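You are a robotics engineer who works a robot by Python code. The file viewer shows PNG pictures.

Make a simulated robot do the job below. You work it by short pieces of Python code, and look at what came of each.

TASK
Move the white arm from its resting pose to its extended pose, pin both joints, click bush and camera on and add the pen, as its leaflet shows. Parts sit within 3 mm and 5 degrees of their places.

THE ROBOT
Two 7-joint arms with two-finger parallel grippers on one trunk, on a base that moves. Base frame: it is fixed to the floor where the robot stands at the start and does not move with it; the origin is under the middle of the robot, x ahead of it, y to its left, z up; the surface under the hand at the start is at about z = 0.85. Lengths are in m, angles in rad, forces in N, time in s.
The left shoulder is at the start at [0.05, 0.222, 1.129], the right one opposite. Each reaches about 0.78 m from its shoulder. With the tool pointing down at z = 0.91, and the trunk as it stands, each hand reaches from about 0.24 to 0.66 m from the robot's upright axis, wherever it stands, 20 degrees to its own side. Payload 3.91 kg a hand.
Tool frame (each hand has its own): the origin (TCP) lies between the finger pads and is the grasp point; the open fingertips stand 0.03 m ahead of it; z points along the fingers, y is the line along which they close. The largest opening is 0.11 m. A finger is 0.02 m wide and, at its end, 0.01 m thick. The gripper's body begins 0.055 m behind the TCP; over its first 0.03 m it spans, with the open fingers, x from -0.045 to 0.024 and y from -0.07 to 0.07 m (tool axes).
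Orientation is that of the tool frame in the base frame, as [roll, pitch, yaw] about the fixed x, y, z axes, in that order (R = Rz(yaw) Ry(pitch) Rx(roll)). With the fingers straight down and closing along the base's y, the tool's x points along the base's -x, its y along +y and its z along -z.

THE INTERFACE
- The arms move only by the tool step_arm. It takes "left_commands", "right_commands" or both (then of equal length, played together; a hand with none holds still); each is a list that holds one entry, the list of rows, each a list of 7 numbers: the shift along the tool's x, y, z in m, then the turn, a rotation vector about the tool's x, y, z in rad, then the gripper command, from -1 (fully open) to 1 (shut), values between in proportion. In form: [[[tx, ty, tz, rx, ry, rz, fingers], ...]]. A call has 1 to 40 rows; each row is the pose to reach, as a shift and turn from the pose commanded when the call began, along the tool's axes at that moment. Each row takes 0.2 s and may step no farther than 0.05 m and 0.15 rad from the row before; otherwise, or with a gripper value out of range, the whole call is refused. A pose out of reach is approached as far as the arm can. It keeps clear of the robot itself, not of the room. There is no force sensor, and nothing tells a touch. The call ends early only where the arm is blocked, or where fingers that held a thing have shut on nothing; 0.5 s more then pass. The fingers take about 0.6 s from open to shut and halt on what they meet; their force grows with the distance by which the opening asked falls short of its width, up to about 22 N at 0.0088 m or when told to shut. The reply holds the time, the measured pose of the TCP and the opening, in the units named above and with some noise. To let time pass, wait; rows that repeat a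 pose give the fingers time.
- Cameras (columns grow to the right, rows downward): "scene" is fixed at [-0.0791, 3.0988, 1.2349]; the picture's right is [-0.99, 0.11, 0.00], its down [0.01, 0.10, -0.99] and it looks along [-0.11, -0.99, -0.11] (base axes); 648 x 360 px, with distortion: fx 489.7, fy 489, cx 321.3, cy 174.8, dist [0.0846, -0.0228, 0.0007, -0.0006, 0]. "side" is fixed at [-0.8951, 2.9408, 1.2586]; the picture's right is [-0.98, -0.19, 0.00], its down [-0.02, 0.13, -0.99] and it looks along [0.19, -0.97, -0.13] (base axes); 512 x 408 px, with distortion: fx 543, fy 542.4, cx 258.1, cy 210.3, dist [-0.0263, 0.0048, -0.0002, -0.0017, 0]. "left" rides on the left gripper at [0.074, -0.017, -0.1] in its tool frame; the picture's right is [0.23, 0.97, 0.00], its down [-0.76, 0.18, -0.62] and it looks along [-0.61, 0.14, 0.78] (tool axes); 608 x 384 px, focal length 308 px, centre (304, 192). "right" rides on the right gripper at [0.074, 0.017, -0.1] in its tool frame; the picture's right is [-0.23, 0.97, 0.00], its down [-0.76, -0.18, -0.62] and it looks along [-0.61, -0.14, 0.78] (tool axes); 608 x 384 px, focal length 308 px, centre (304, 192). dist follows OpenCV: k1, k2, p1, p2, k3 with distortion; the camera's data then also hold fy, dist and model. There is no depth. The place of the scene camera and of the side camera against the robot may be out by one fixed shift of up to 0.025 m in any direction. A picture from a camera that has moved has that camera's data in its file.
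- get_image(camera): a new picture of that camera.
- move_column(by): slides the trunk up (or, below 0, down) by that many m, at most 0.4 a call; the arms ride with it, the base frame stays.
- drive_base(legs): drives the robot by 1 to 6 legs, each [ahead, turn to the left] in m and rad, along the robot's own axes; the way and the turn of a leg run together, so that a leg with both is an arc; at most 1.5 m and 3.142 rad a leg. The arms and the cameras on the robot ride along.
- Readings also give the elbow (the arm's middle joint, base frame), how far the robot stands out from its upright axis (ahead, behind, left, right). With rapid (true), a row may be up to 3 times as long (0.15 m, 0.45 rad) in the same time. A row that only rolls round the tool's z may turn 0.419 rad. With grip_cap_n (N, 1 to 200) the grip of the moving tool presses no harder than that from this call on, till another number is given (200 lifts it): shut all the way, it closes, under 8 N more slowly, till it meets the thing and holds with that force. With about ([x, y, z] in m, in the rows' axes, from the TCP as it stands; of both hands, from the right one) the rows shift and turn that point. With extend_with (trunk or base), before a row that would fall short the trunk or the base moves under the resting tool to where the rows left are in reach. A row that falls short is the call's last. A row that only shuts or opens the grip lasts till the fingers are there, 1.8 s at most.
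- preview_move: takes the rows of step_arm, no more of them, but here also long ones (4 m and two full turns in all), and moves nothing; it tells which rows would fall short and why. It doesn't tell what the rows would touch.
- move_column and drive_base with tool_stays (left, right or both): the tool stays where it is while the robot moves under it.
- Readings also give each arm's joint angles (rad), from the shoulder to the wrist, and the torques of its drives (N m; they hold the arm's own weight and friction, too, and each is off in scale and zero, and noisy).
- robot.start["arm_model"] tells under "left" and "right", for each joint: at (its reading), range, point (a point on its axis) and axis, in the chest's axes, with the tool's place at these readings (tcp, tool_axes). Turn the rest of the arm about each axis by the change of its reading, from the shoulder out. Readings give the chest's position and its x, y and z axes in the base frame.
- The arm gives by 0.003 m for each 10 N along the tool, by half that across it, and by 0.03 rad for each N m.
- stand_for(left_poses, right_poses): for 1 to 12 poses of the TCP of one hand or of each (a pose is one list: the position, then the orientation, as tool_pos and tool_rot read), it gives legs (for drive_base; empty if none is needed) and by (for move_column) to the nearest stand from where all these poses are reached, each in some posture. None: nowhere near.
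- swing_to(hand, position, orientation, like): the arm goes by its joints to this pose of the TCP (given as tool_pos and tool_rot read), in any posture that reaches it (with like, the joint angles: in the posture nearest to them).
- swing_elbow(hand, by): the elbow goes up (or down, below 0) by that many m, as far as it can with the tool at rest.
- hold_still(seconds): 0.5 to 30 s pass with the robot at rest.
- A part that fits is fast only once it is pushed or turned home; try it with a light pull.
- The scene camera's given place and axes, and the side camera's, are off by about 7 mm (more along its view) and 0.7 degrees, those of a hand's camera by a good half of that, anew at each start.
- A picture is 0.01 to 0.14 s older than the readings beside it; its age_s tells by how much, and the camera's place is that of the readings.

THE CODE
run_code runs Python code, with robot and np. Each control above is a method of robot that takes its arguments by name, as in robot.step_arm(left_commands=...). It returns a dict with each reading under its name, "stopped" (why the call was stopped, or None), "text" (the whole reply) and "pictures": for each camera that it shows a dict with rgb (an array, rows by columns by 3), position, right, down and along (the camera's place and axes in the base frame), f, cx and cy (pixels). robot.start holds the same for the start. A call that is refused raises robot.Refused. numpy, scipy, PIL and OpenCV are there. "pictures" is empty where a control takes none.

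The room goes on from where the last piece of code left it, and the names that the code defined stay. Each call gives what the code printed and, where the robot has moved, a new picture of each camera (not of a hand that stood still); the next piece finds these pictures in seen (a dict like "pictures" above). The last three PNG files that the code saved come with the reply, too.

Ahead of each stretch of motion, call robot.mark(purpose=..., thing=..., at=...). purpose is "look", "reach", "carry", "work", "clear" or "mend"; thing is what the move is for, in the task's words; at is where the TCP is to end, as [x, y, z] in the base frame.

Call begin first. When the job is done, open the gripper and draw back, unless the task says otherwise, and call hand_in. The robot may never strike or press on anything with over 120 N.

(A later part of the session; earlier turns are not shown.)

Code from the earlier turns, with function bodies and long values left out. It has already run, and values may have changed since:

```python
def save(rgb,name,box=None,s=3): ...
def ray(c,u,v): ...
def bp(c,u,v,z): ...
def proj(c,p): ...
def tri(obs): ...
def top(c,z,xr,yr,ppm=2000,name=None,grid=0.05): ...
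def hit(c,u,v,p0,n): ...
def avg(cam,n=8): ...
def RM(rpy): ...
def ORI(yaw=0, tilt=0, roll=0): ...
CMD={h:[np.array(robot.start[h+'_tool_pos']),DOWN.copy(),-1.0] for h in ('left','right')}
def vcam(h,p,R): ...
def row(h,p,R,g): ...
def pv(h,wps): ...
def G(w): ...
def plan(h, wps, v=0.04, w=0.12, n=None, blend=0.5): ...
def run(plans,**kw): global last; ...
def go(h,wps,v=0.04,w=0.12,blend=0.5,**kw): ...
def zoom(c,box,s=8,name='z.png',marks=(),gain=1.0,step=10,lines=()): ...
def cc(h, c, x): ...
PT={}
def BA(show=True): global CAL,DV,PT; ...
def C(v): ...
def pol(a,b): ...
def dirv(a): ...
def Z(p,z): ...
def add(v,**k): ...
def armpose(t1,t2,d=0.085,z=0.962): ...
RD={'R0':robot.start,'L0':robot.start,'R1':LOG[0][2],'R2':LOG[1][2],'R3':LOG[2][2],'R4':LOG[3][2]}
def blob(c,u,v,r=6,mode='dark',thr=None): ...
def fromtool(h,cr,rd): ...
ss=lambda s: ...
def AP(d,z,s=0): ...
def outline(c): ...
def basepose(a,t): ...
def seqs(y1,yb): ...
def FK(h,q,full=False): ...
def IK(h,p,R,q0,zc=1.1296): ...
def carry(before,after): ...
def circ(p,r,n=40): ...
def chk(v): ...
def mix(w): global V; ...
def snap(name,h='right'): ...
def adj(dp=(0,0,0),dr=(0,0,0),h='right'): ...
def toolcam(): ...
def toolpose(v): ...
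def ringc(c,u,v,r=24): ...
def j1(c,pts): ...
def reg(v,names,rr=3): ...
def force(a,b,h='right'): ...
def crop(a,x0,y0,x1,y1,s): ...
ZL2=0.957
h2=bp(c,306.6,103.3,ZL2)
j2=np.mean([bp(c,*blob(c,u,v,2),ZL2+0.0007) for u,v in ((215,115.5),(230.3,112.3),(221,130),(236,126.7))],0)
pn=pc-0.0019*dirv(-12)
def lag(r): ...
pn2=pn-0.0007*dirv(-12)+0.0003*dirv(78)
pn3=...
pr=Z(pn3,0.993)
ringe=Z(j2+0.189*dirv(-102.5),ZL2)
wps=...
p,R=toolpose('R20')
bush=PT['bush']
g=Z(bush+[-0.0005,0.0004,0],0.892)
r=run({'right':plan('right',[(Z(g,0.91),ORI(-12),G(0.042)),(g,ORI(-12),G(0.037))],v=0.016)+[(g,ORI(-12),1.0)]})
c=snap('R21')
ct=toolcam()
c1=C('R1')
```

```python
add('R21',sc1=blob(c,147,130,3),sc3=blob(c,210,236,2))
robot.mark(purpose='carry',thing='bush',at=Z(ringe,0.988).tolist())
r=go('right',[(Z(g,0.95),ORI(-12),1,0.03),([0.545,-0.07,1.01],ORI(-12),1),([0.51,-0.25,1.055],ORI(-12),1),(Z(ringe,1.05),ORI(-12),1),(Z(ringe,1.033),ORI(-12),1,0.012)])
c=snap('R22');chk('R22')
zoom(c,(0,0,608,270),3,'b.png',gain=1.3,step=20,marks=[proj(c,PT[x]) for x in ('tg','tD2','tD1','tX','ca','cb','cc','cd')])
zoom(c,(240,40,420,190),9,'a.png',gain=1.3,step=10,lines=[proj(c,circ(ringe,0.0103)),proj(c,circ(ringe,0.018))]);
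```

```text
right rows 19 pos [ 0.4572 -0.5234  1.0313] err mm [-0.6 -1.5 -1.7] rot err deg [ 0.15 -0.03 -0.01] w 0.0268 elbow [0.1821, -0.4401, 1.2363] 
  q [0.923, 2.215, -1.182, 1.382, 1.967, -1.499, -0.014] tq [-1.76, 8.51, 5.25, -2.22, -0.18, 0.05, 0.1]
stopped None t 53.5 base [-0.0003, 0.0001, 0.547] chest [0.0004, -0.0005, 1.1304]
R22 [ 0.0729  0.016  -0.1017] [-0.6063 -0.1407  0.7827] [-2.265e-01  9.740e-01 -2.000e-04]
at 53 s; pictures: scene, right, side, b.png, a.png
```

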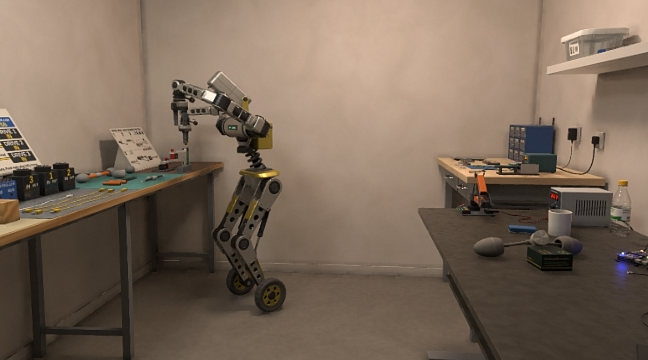

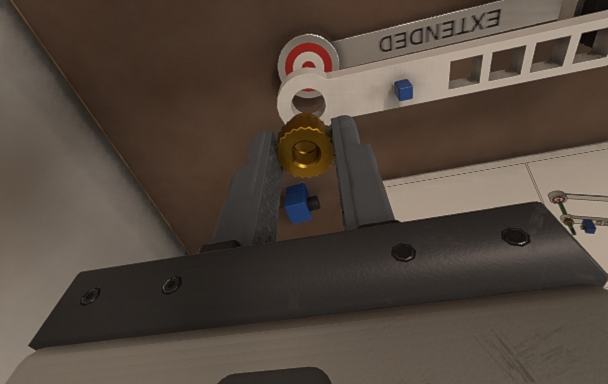

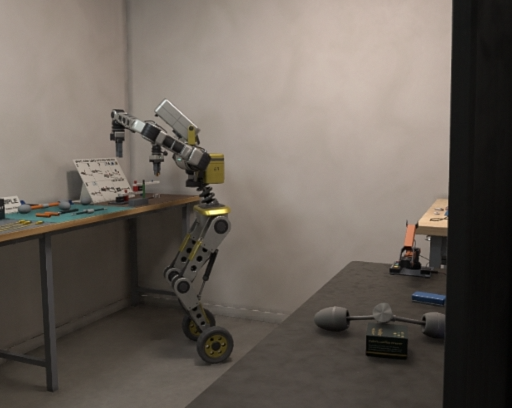

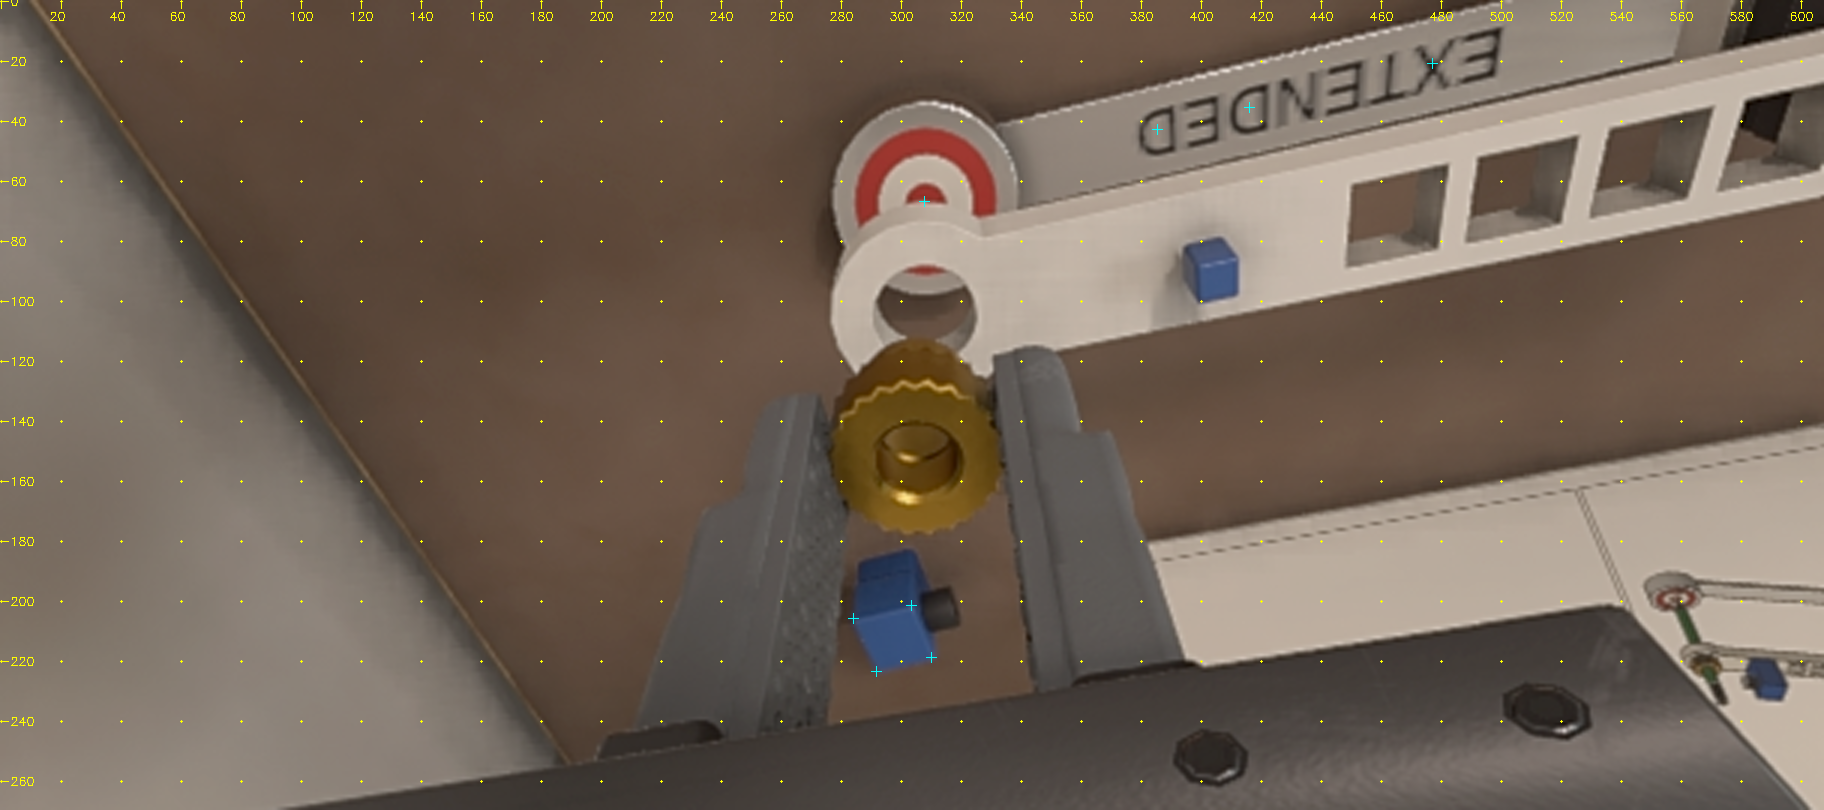

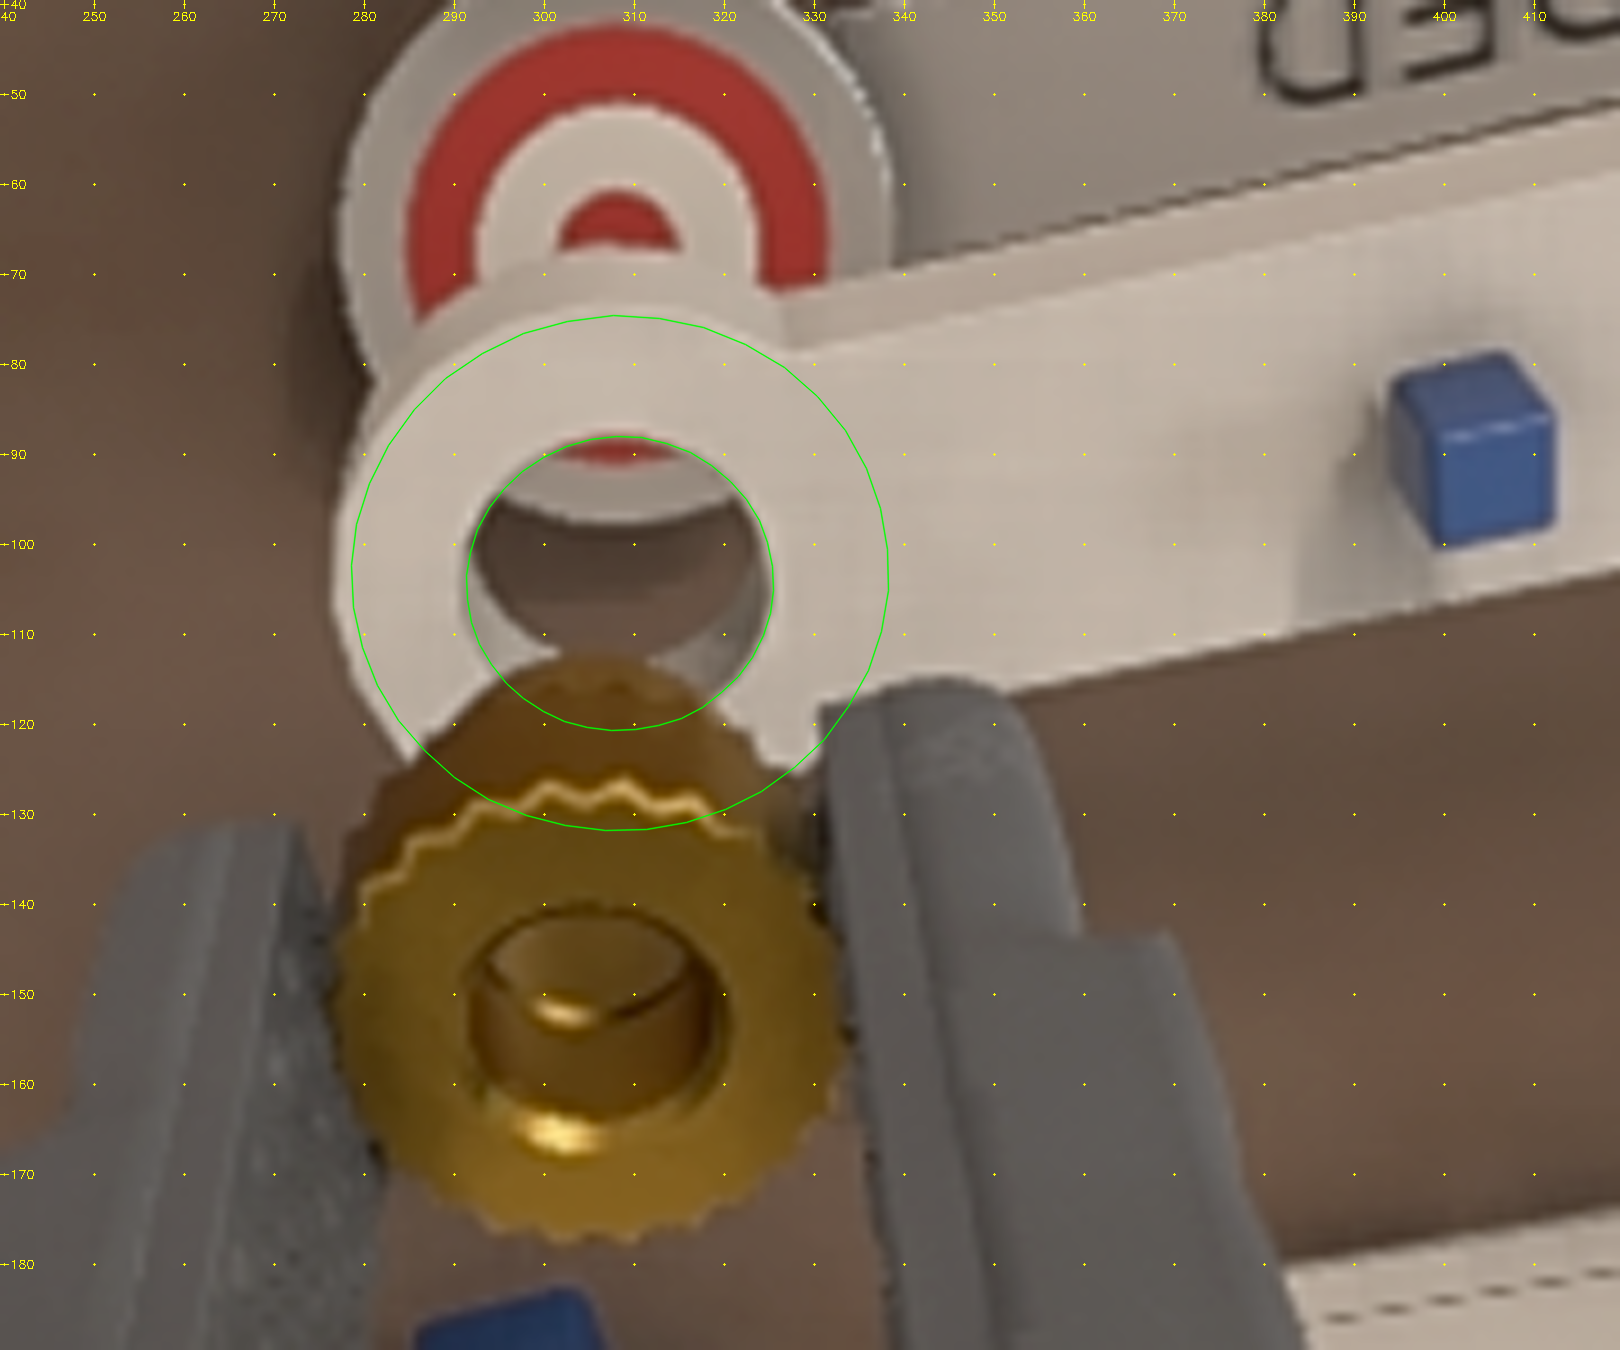

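```python
add('R22',tg=(308.2,67.7),tD2=(385.8,43),tD1=(416.4,35.7),tX=(477.5,21))
BA(show=['tg','tD2','bush']);c=C('R22');ct=toolcam();p,R=toolpose('R22')
p21,R21=toolpose('R21');btop=R21.T@(bp(C('R21'),305.5,152.3,PT['bush'][2])-p21)
print('bush top in tool',btop*1e3,'sleeve near edge',[(z,(bp(ct,305,112,z/1e3)*1e3).round(1)) for z in (41,42,43,44)],'collar',[(z,(bp(ct,305,115.3,z/1e3)*1e3).round(1)) for z in (30,31,32)])
rg=bp(c,308.0,104.6,ZL2);print('ring',rg,R.T@(rg-p)*1e3,'stud top',bp(c,405.6,93,0.967),'base',bp(c,400,80.5,ZL2))
sl=btop+[0,0,0.022];d=rg-(p+R@sl);print('move',d*1e3)
pc=CMD['right'][0]+Z(d,0)
robot.mark(purpose='carry',thing='bush',at=Z(pc,0.988).tolist())
r=run({'right':[(Z(pc,z),ORI(-12),1) for z in (1.025,1.014,1.006,1.0025)]})
c=snap('R23');chk('R23')
zoom(c,(250,80,360,190),11,'a.png',gain=1.3,step=10,lines=[proj(c,circ(rg,0.0104)),proj(c,circ(rg,0.019)),proj(ct,circ(sl,0.01))]);
```

```text
cost 47.2 n 181 {'left': array([-1. , -0.8,  0.3,  1.7,  3.1, -5.8]), 'right': array([ 0.3,  1.9, -2.6, -1.6, -2.3, -5.3])} [0.0096 0.0301]
bush [ 0.5542 -0.014   0.8714] [('R1', -0.0, -0.1), ('L0', 0.3, 0.1), ('R7', -0.1, 0.0), ('R20', -0.0, 0.1)]
tD2 [ 0.4757 -0.4573  0.8528] [('R1', 0.2, 0.1), ('R0', 0.3, -0.2), ('R3', 0.2, -0.2), ('R4', -0.1, -0.1), ('R16', -0.2, 0.5), ('R22', -0.1, 0.1)]
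tg [ 0.4616 -0.5232  0.869 ] [('R3', 0.2, 0.2), ('R1', -0.0, 0.2), ('R16', -0.2, 0.1), ('R22', -0.1, -0.4)]
bush top in tool [ 0.81499621 -0.2906294  19.66132157] sleeve near edge [(41, array([10.9,  1.7, 41. ])), (42, array([10.4,  1.6, 42. ])), (43, array([10. ,  1.5, 43. ])), (44, array([ 9.5,  1.4, 44. ]))] collar [(30, array([14.1,  2.5, 30. ])), (31, array([13.6,  2.4, 31. ])), (32, array([13.2,  2.2, 32. ]))]
ring [ 0.45729826 -0.52210024  0.957     ] [ 0.24811901  1.05432194 75.01898142] stud top [ 0.47014597 -0.46845939  0.967     ] base [ 0.46638247 -0.46822631  0.957     ]
move [  0.8477659    1.30044883 -33.35346819]
right rows 4 pos [ 0.4576 -0.5217  1.0007] err mm [-1.  -1.1 -1.8] rot err deg [ 0.03 -0.01 -0.12] w 0.0268 elbow [0.1805, -0.4441, 1.2244] 
  q [0.955, 2.197, -1.271, 1.414, 1.953, -1.422, 0.002] tq [-1.73, 7.54, 5.31, -2.55, -0.14, 0.03, 0.02]
stopped None t 54.5 base [-0.0003, 0.0001, 0.547] chest [0.0004, -0.0004, 1.1304]
R23 [ 0.0726  0.0147 -0.1002] [-0.6055 -0.1403  0.7833] [-2.261e-01  9.741e-01 -2.000e-04]
at 55 s; pictures: scene, right, side, a.png
```

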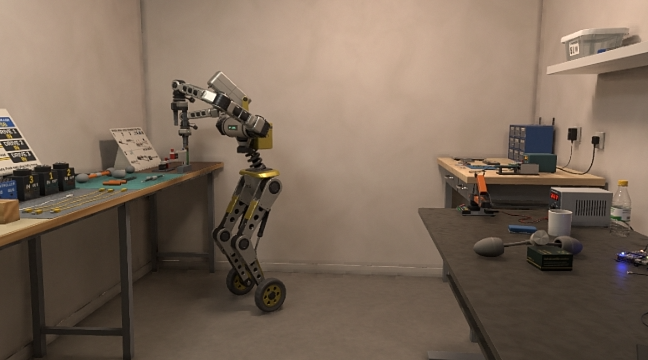

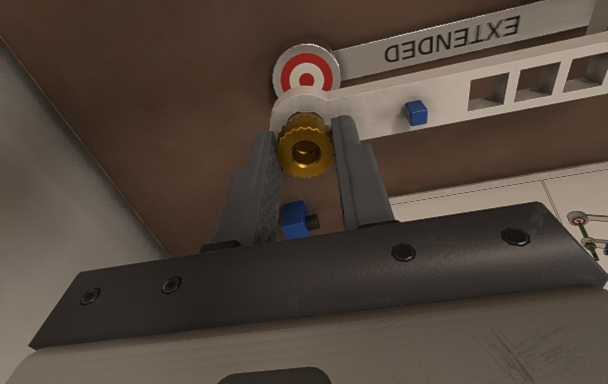

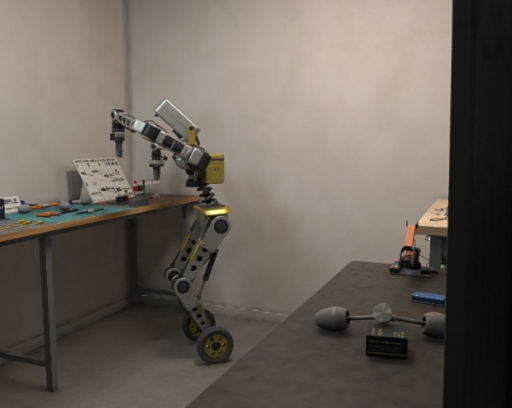

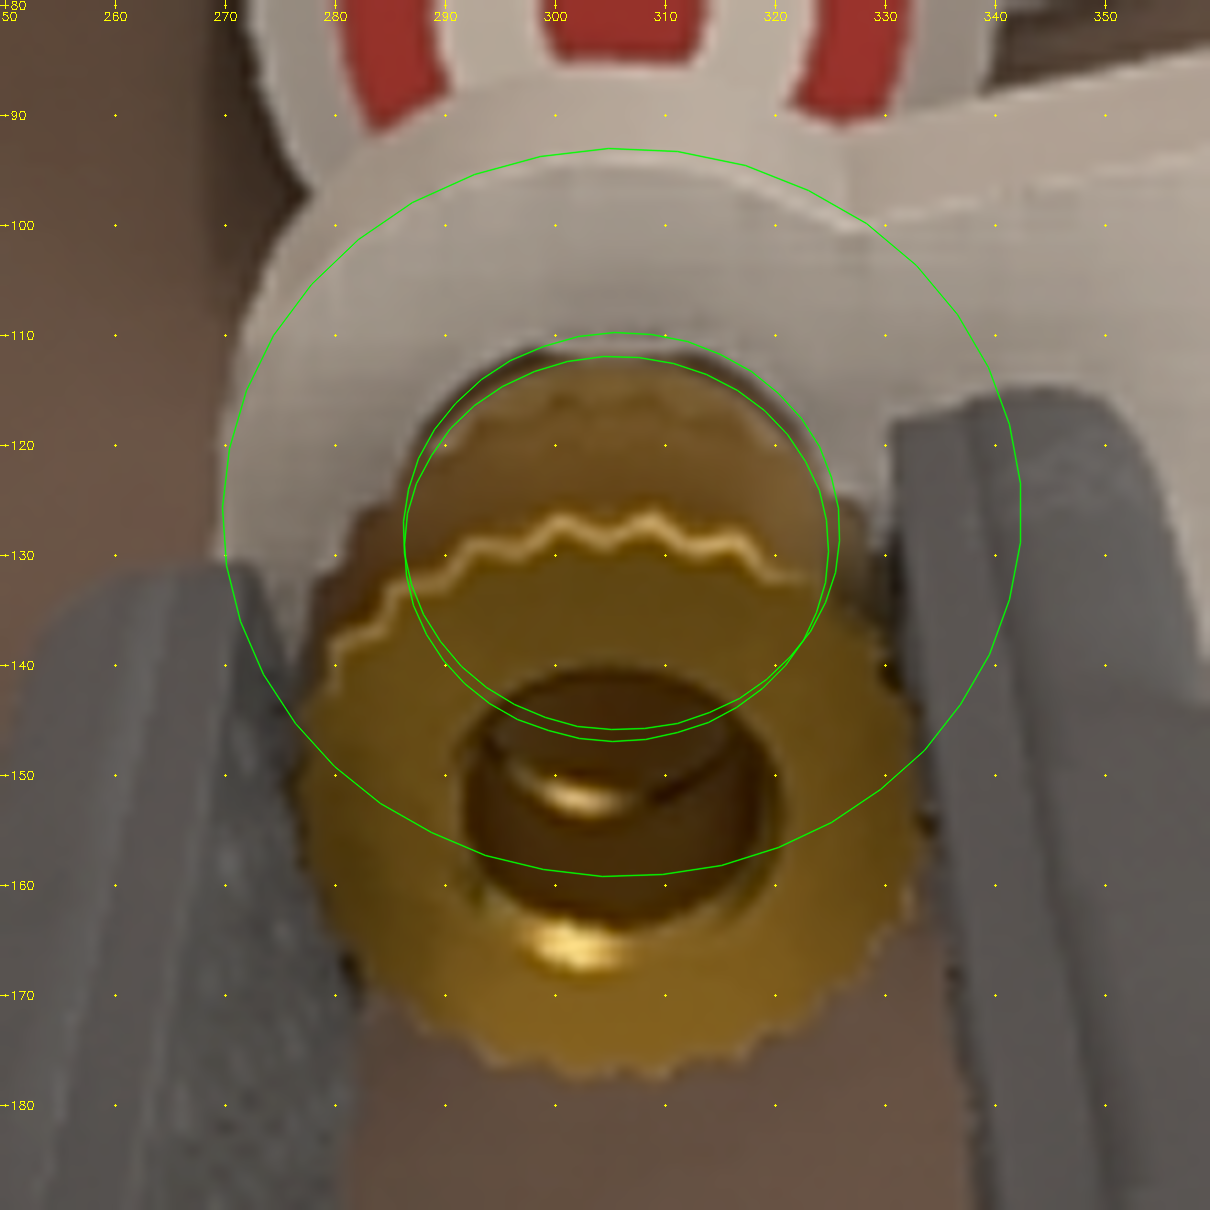

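```python
pc=CMD['right'][0]+0.0007*dirv(-12)
robot.mark(purpose='work',thing='bush',at=Z(pc,0.988).tolist())
r=run({'right':[(Z(pc,z),ORI(-12),1) for z in (1.0018,0.9995,0.997)]});print(force(RD['R23'],r))
if lag(r)<0.0:
    r=run({'right':[(Z(pc,z),ORI(-12),1) for z in (0.993,0.990,0.9875,0.9855)]});print(force(RD['R23'],r))
c=snap('R24');chk('R24')
zoom(c,(250,80,360,190),11,'a.png',gain=1.3,step=10,lines=[proj(c,circ(rg,0.019)),proj(ct,circ(btop,0.0135))]);
```

```text
right rows 3 pos [ 0.4588 -0.5214  0.9938] err mm [-0.5 -0.6 -3.2] rot err deg [ 0.01 -0.12 -0.12] w 0.0268 elbow [0.1823, -0.4463, 1.223] 
  q [0.96, 2.192, -1.288, 1.417, 1.951, -1.405, 0.0] tq [-1.72, 7.41, 5.26, -2.11, -0.16, 0.04, 0.05]
stopped None t 55.4 base [-0.0003, 0.0001, 0.547] chest [0.0004, -0.0005, 1.1304]
[ 0.1  0.1 -0.7]
right rows 4 pos [ 0.458  -0.5221  0.9889] err mm [-1.3 -1.3  3.4] rot err deg [-0.06 -0.1  -0.07] w 0.0268 elbow [0.1854, -0.4462, 1.2223] 
  q [0.967, 2.189, -1.309, 1.419, 1.946, -1.386, 0.003] tq [-2.28, 5.22, 1.66, -1.09, -0.07, 0.07, 0.05]
stopped None t 56.5 base [-0.0003, 0.0001, 0.547] chest [-0.0013, 0.0015, 1.1303]
[  0.    0.1 -12.5]
R24 [ 0.0739  0.0157 -0.1016] [-0.6063 -0.1414  0.7825] [-0.2289  0.9734 -0.0014]
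at 57 s; pictures: scene, right, side, a.png
```

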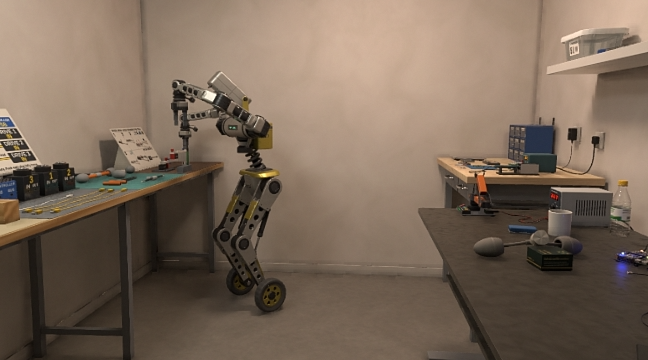

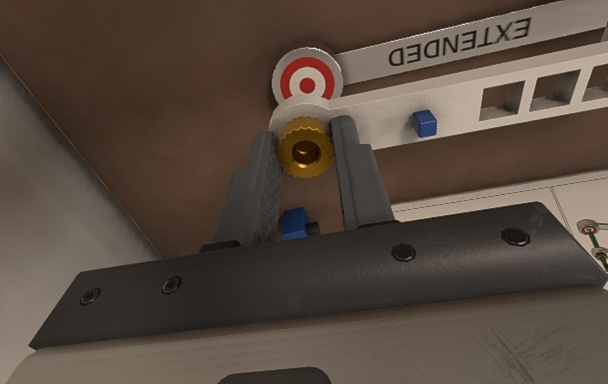

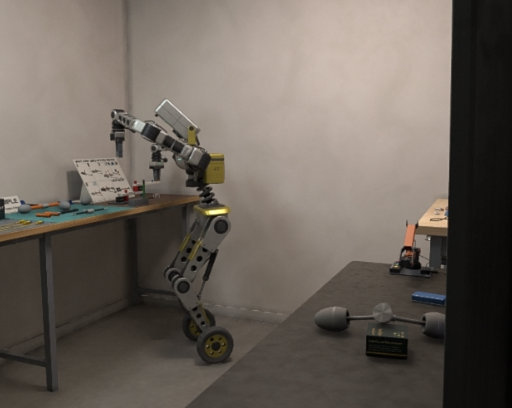

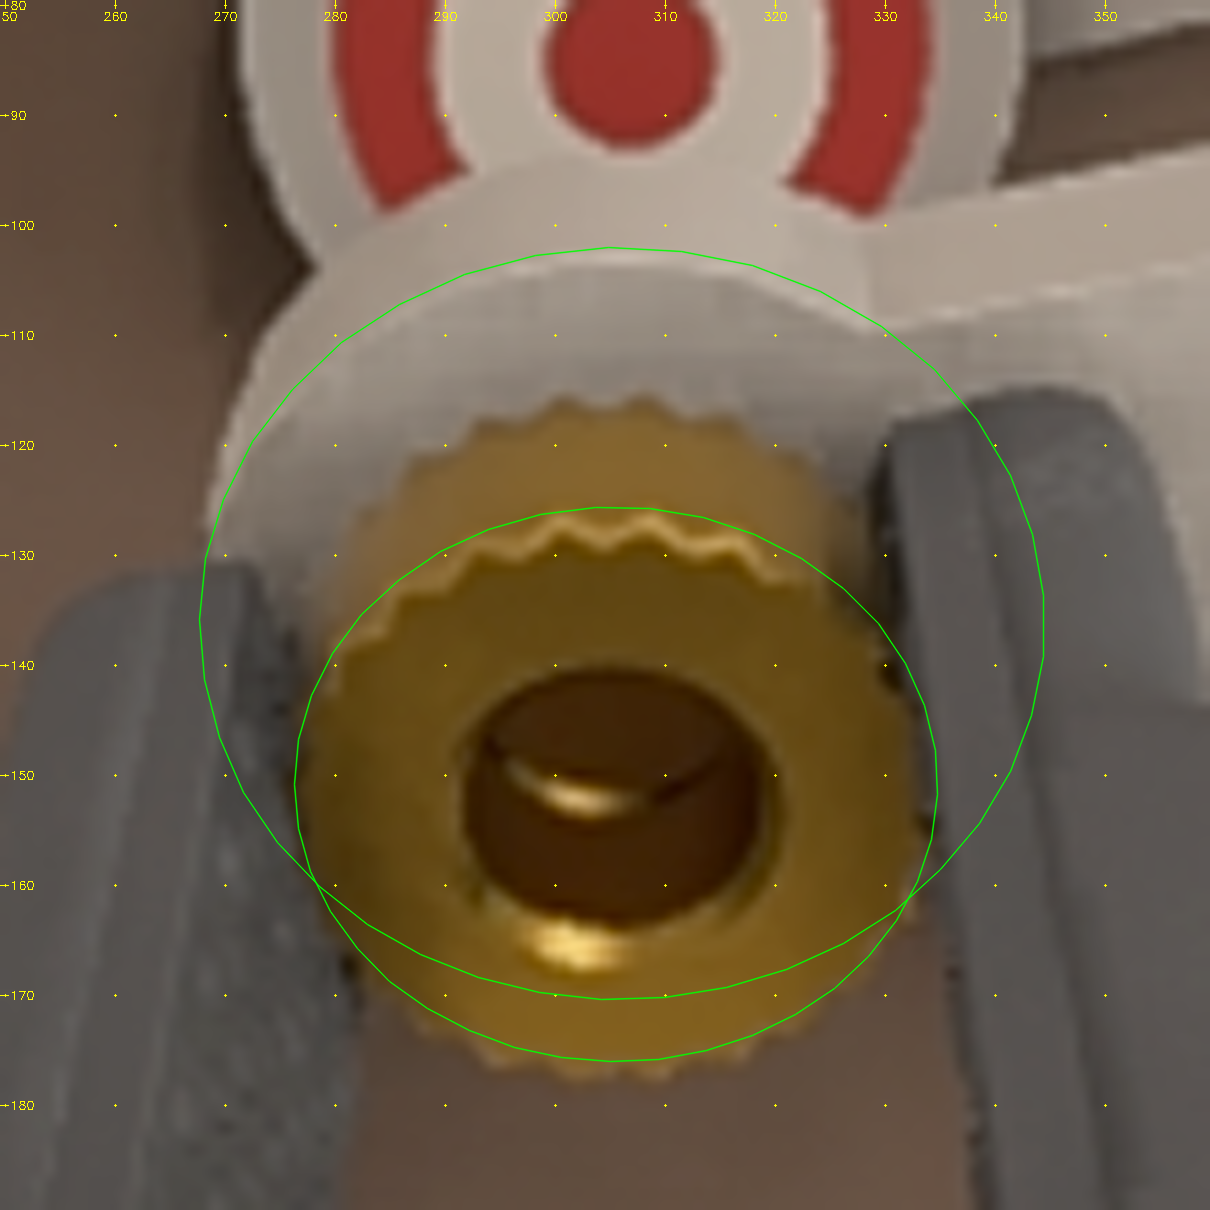

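```python
r=run({'right':[(Z(pc,z),ORI(-12),1) for z in (0.9835,0.9815)]});print(force(RD['R23'],r))
c=snap('R25');chk('R25')
zoom(c,(250,80,360,190),11,'a.png',gain=1.3,step=10,lines=[proj(c,circ(rg,0.019)),proj(ct,circ(btop,0.0135))]);
```

```text
right rows 2 pos [ 0.4578 -0.522   0.9889] err mm [-1.5 -1.2  7.4] rot err deg [-0.07 -0.16 -0.18] w 0.0268 elbow [0.1854, -0.4462, 1.2223] 
  q [0.969, 2.187, -1.311, 1.417, 1.946, -1.384, 0.002] tq [-3.66, 2.42, 0.32, -0.62, -0.06, 0.02, 0.02]
stopped None t 57.3 base [-0.0003, 0.0001, 0.547] chest [-0.0003, 0.0018, 1.1305]
[  0.1   0.3 -18.4]
R25 [ 0.0741  0.0155 -0.1015] [-0.6071 -0.1408  0.7821] [-0.2275  0.9737 -0.0012]
at 57 s; pictures: scene, side, a.png
```

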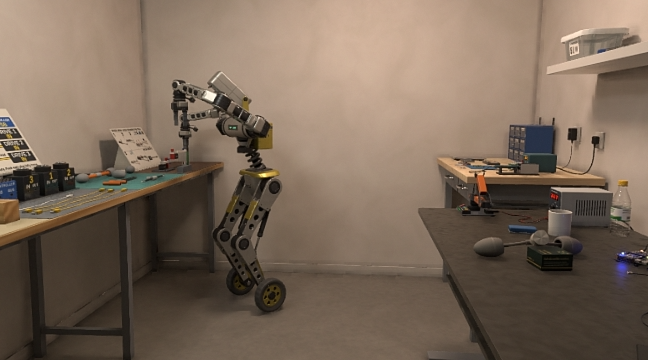

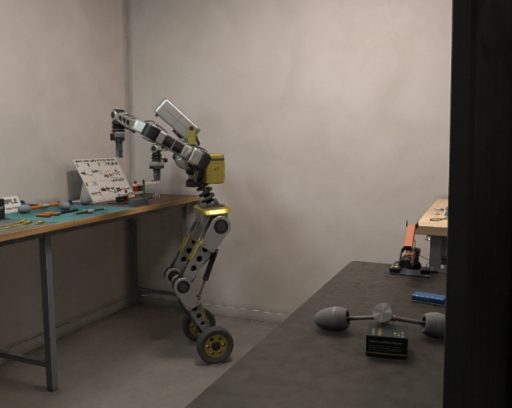

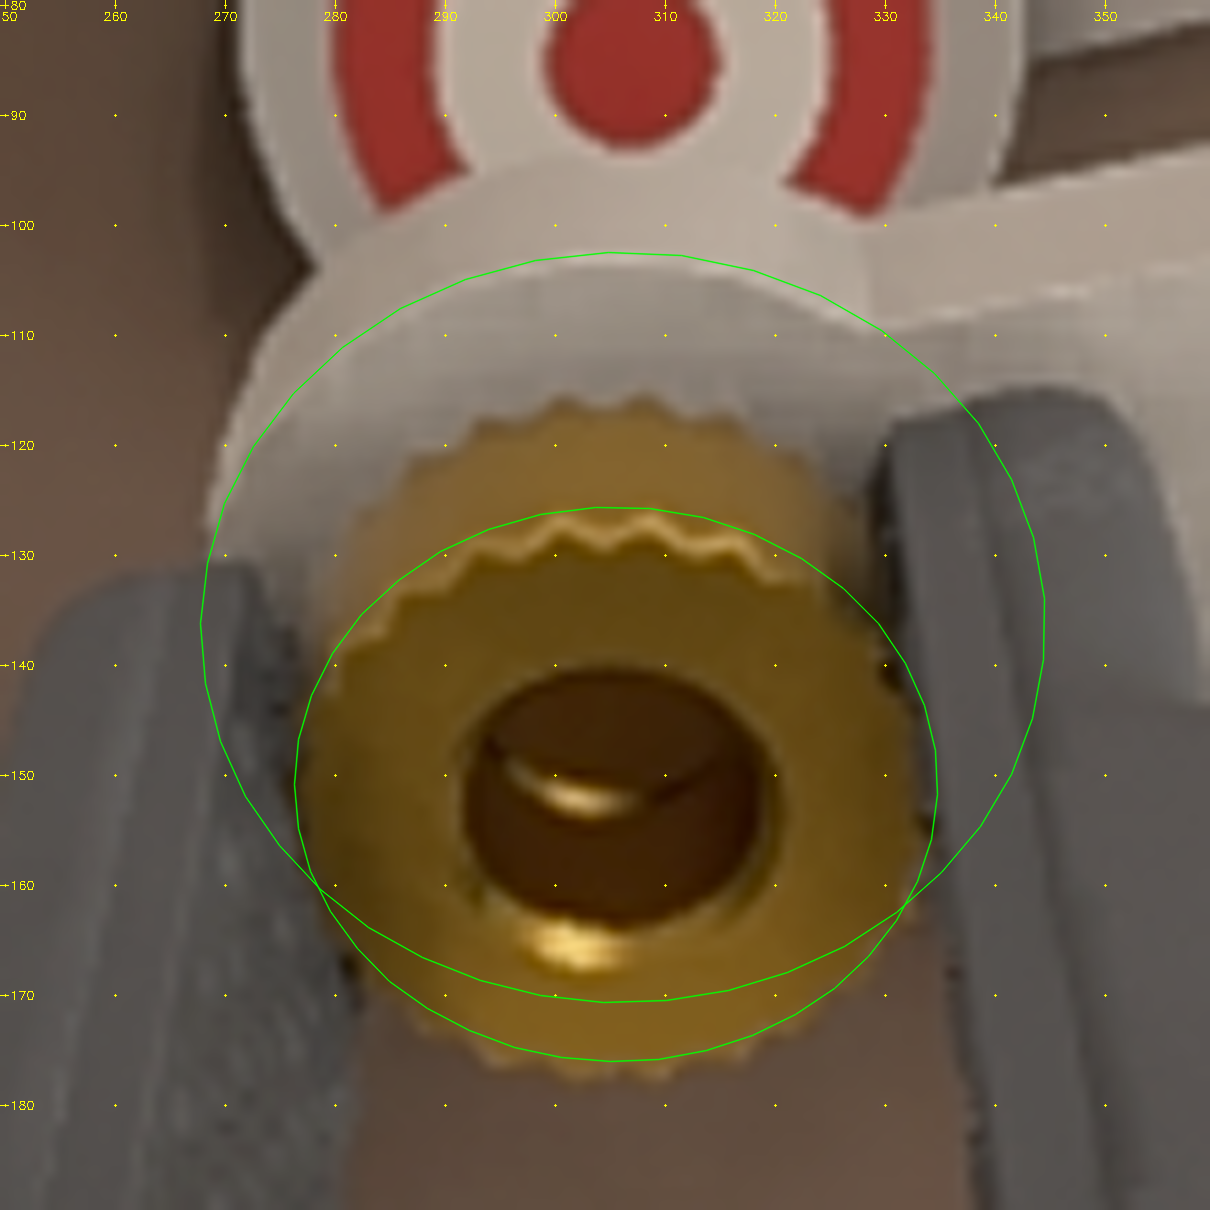

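```python
r=run({'right':[(Z(pc,z),ORI(-12),1) for z in (0.988,0.992,0.9935)]});print(force(RD['R23'],r))
c=snap('R26');chk('R26')
zoom(c,(250,80,360,190),11,'a.png',gain=1.3,step=10,lines=[proj(c,circ(rg,0.019)),proj(ct,circ(btop,0.0135))]);
```

```text
right rows 3 pos [ 0.4587 -0.5219  0.9917] err mm [-0.6 -1.1 -1.8] rot err deg [ 0.19 -0.1   0.05] w 0.0268 elbow [0.1838, -0.4466, 1.2243] 
  q [0.963, 2.189, -1.295, 1.417, 1.95, -1.4, 0.002] tq [-2.58, 8.15, 5.57, -2.6, -0.1, -0.12, 0.02]
stopped None t 58.3 base [-0.0003, 0.0001, 0.547] chest [0.0003, -0.0007, 1.1298]
[-0.8  0.3  1.4]
R26 [ 0.0739  0.0157 -0.0998] [-0.6046 -0.1427  0.7836] [-2.285e-01  9.736e-01  9.000e-04]
at 58 s; pictures: scene, right, side, a.png
```

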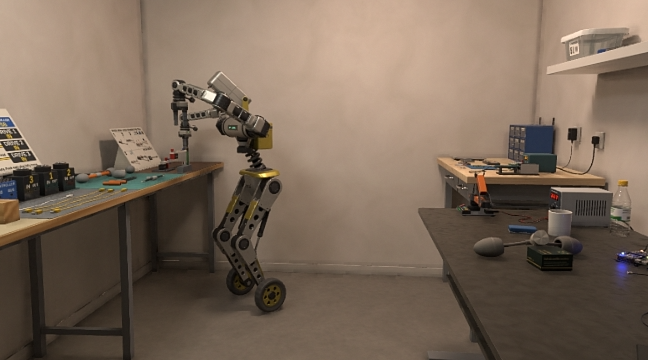

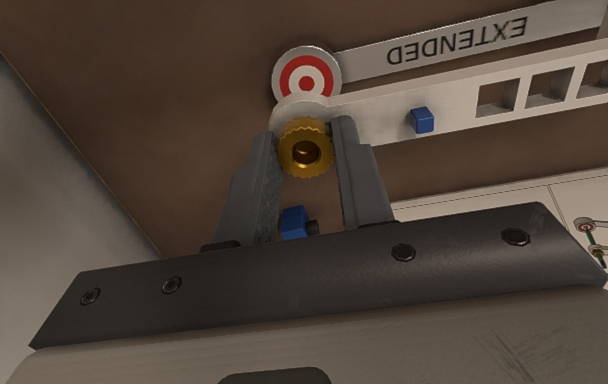

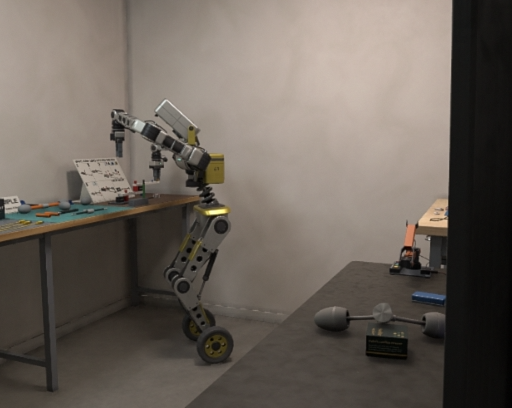

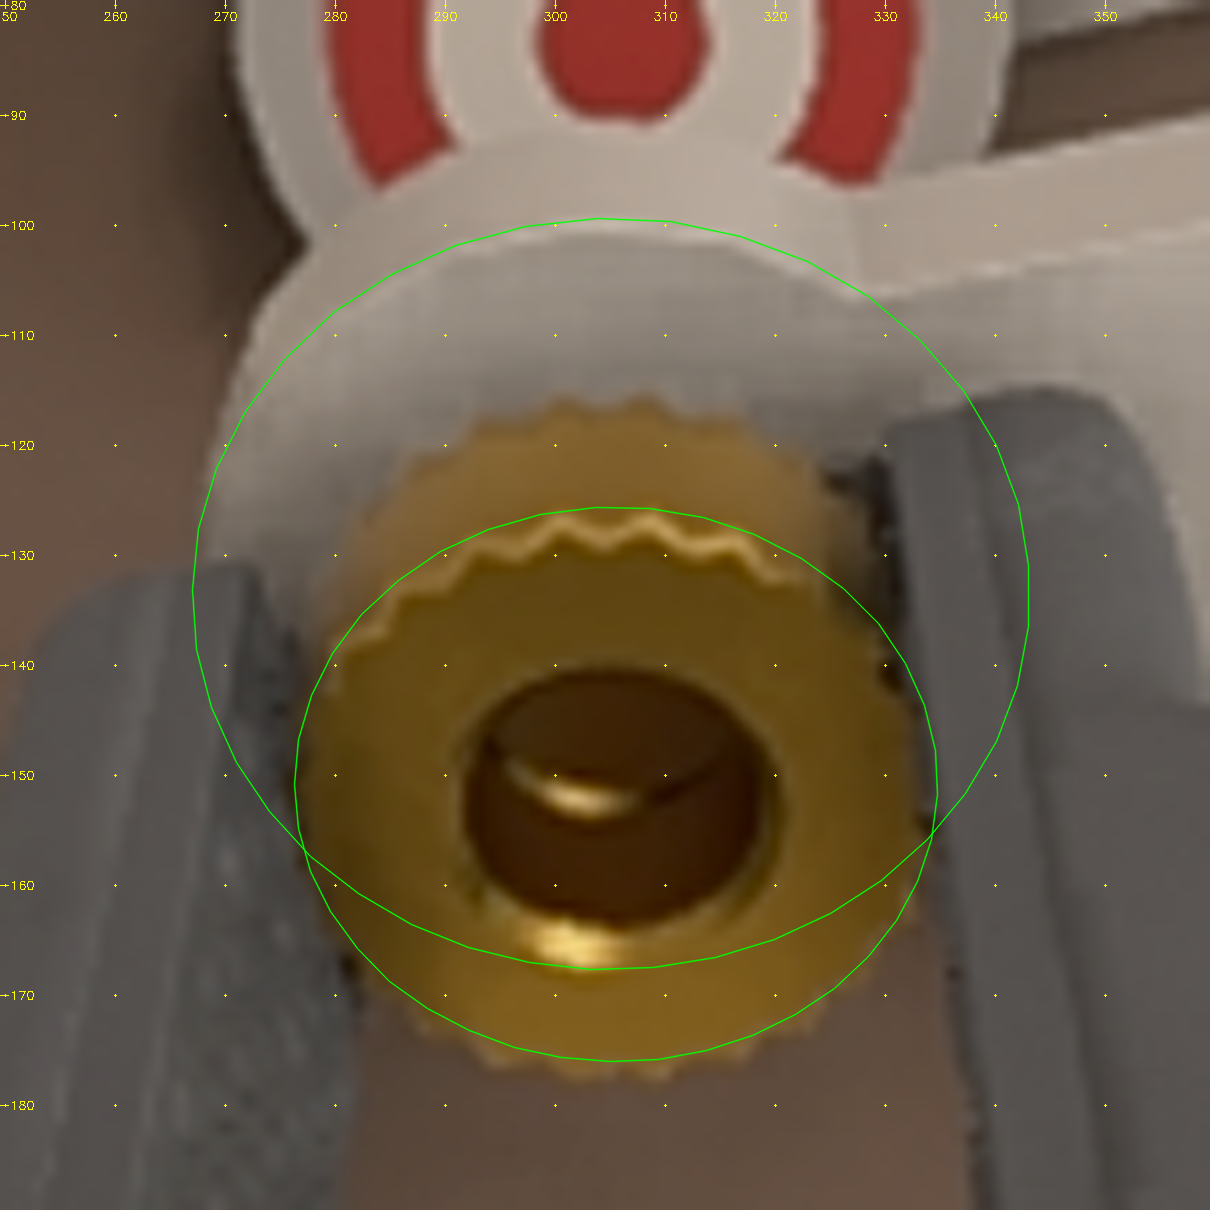

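```python
robot.mark(purpose='mend',thing='bush',at=Z(pc,0.989).tolist())
r=run({'right':[(Z(pc,z),ORI(-12),1) for z in (1.0,1.008,1.012,1.008,1.003,1.0,0.998)]});print(force(RD['R23'],r))
if lag(r)<-0.0003:
    r=run({'right':[(Z(pc,z),ORI(-12),1) for z in (0.9935,0.991)]+[(Z(pc,0.991),ORI(-12),G(0.033)),(Z(pc,0.9935),ORI(-12),G(0.033))]});print(force(RD['R23'],r))
c=snap('R27');chk('R27')
zoom(c,(250,80,360,190),11,'a.png',gain=1.3,step=10,lines=[proj(c,circ(rg,0.019)),proj(ct,circ(btop,0.0135))]);
```

```text
right rows 7 pos [ 0.4587 -0.5227  0.9973] err mm [-0.6 -1.9 -0.7] rot err deg [ 0.19 -0.1  -0.07] w 0.0268 elbow [0.1814, -0.4459, 1.2273] 
  q [0.962, 2.192, -1.285, 1.414, 1.95, -1.412, 0.0] tq [-2.58, 8.03, 5.53, -2.18, -0.21, 0.06, 0.08]
stopped None t 60.1 base [-0.0003, 0.0001, 0.547] chest [0.0003, -0.0006, 1.1299]
[ 0.  -0.1  0.3]
right rows 4 pos [ 0.458  -0.5226  0.9923] err mm [-1.3 -1.8 -1.2] rot err deg [ 0.19 -0.1  -0.07] w 0.0326 elbow [0.1798, -0.4461, 1.2248] 
  q [0.967, 2.192, -1.297, 1.419, 1.95, -1.4, 0.002] tq [-2.56, 7.85, 5.38, -2.45, -0.08, -0.11, 0.03]
stopped None t 61.3 base [-0.0003, 0.0001, 0.547] chest [0.0002, -0.0005, 1.1299]
[-0.7  0.4  0.6]
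R27 [ 0.0734  0.0159 -0.1003] [-0.6065 -0.1409  0.7824] [-2.258e-01  9.741e-01  4.000e-04]
at 61 s; pictures: scene, right, side, a.png
```

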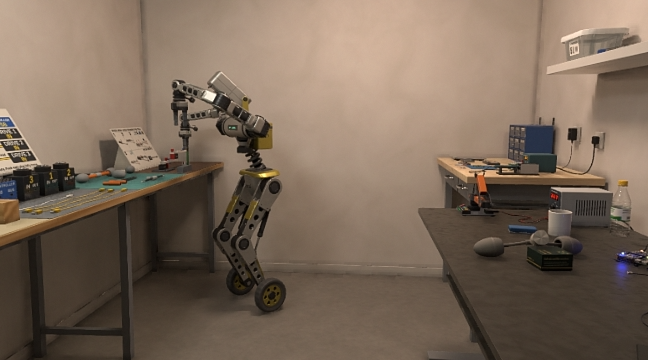

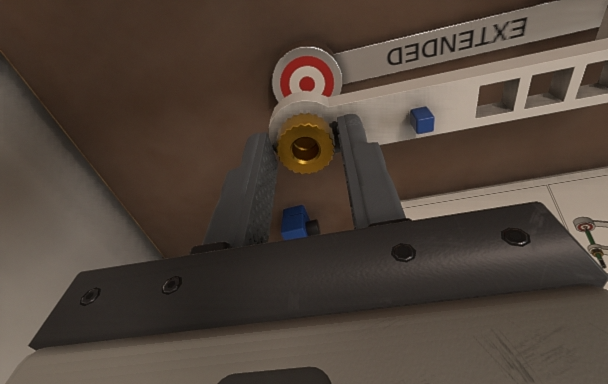

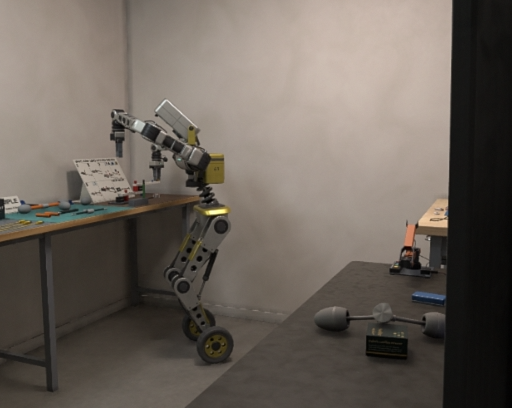

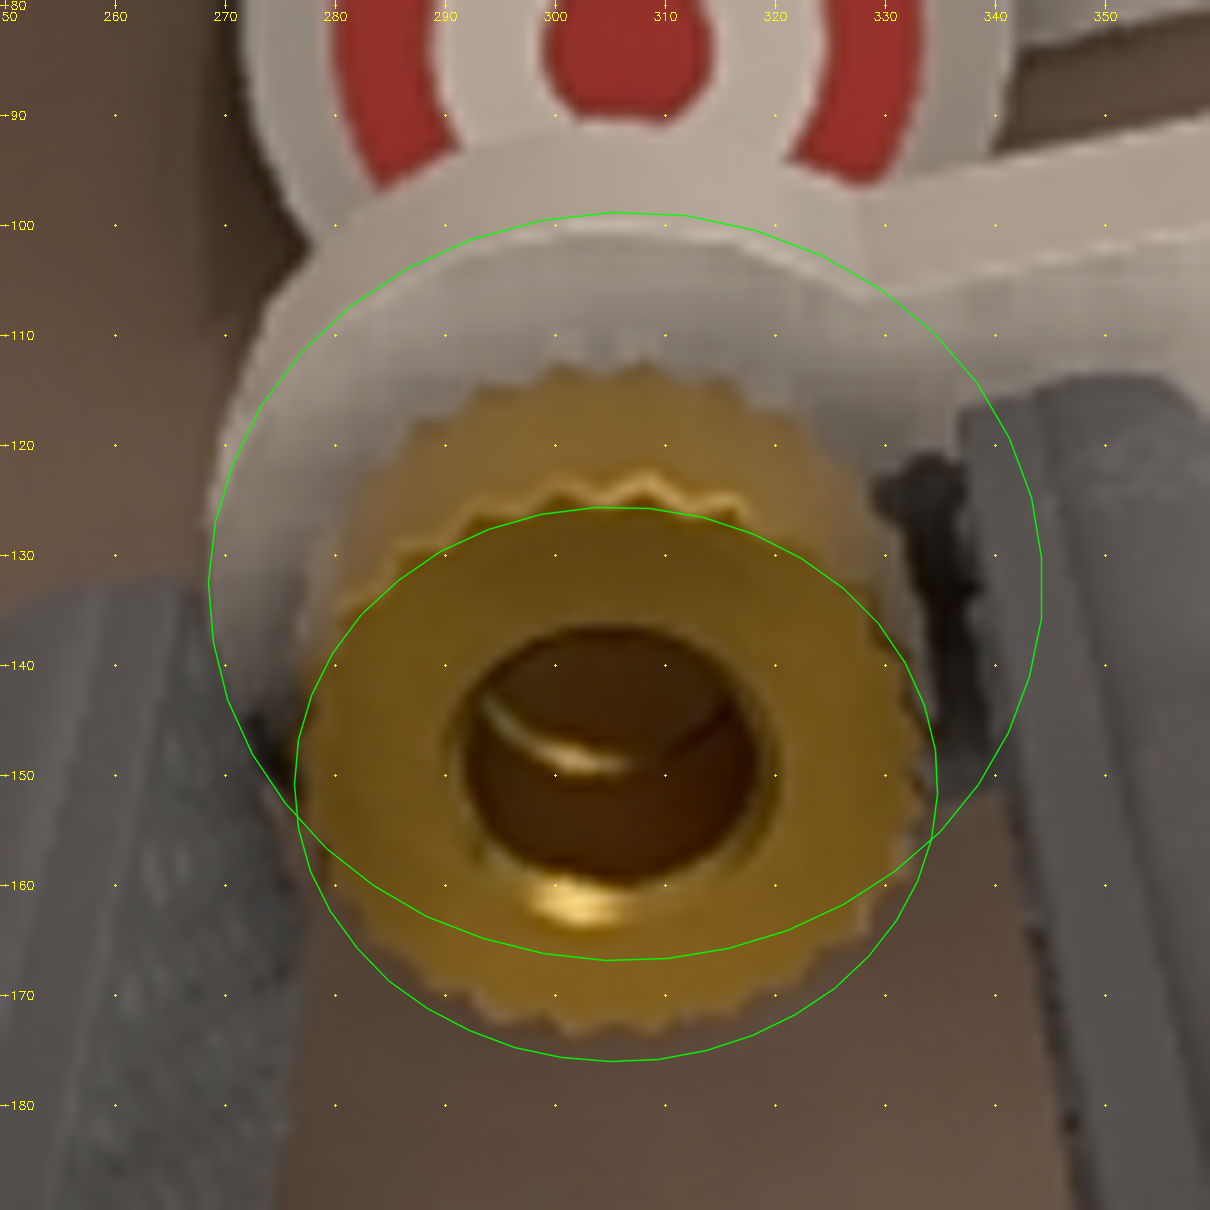

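```python
pc=pc+[0.0003,0,0]
robot.mark(purpose='work',thing='bush',at=Z(pc,0.991).tolist())
r=run({'right':[(Z(pc,0.9935),ORI(-12),G(0.033)),(Z(pc,0.9935),ORI(-12),1)]+[(Z(pc,z),ORI(-12),1) for z in (0.990,0.987,0.9845)]});print(force(RD['R27'],r))
c=snap('R28');chk('R28')
zoom(c,(250,80,360,190),11,'a.png',gain=1.3,step=10,lines=[proj(c,circ(rg,0.019)),proj(ct,circ(btop,0.0135))]);
```

```text
right rows 5 pos [ 0.4586 -0.5224  0.9918] err mm [-1.  -1.6  7.3] rot err deg [ 0.05 -0.48 -0.47] w 0.0268 elbow [0.1812, -0.4474, 1.2214] 
  q [0.97, 2.189, -1.307, 1.419, 1.946, -1.388, 0.007] tq [-2.88, 4.21, 0.52, -0.55, -0.19, -0.11, -0.04]
stopped None t 62.8 base [-0.0003, 0.0001, 0.547] chest [-0.0013, 0.0012, 1.1308]
[ -0.1  -0.5 -16.9]
R28 [ 0.0732  0.0167 -0.0985] [-0.6064 -0.1428  0.7822] [-0.2273  0.9738  0.0014]
at 63 s; pictures: scene, right, side, a.png
```

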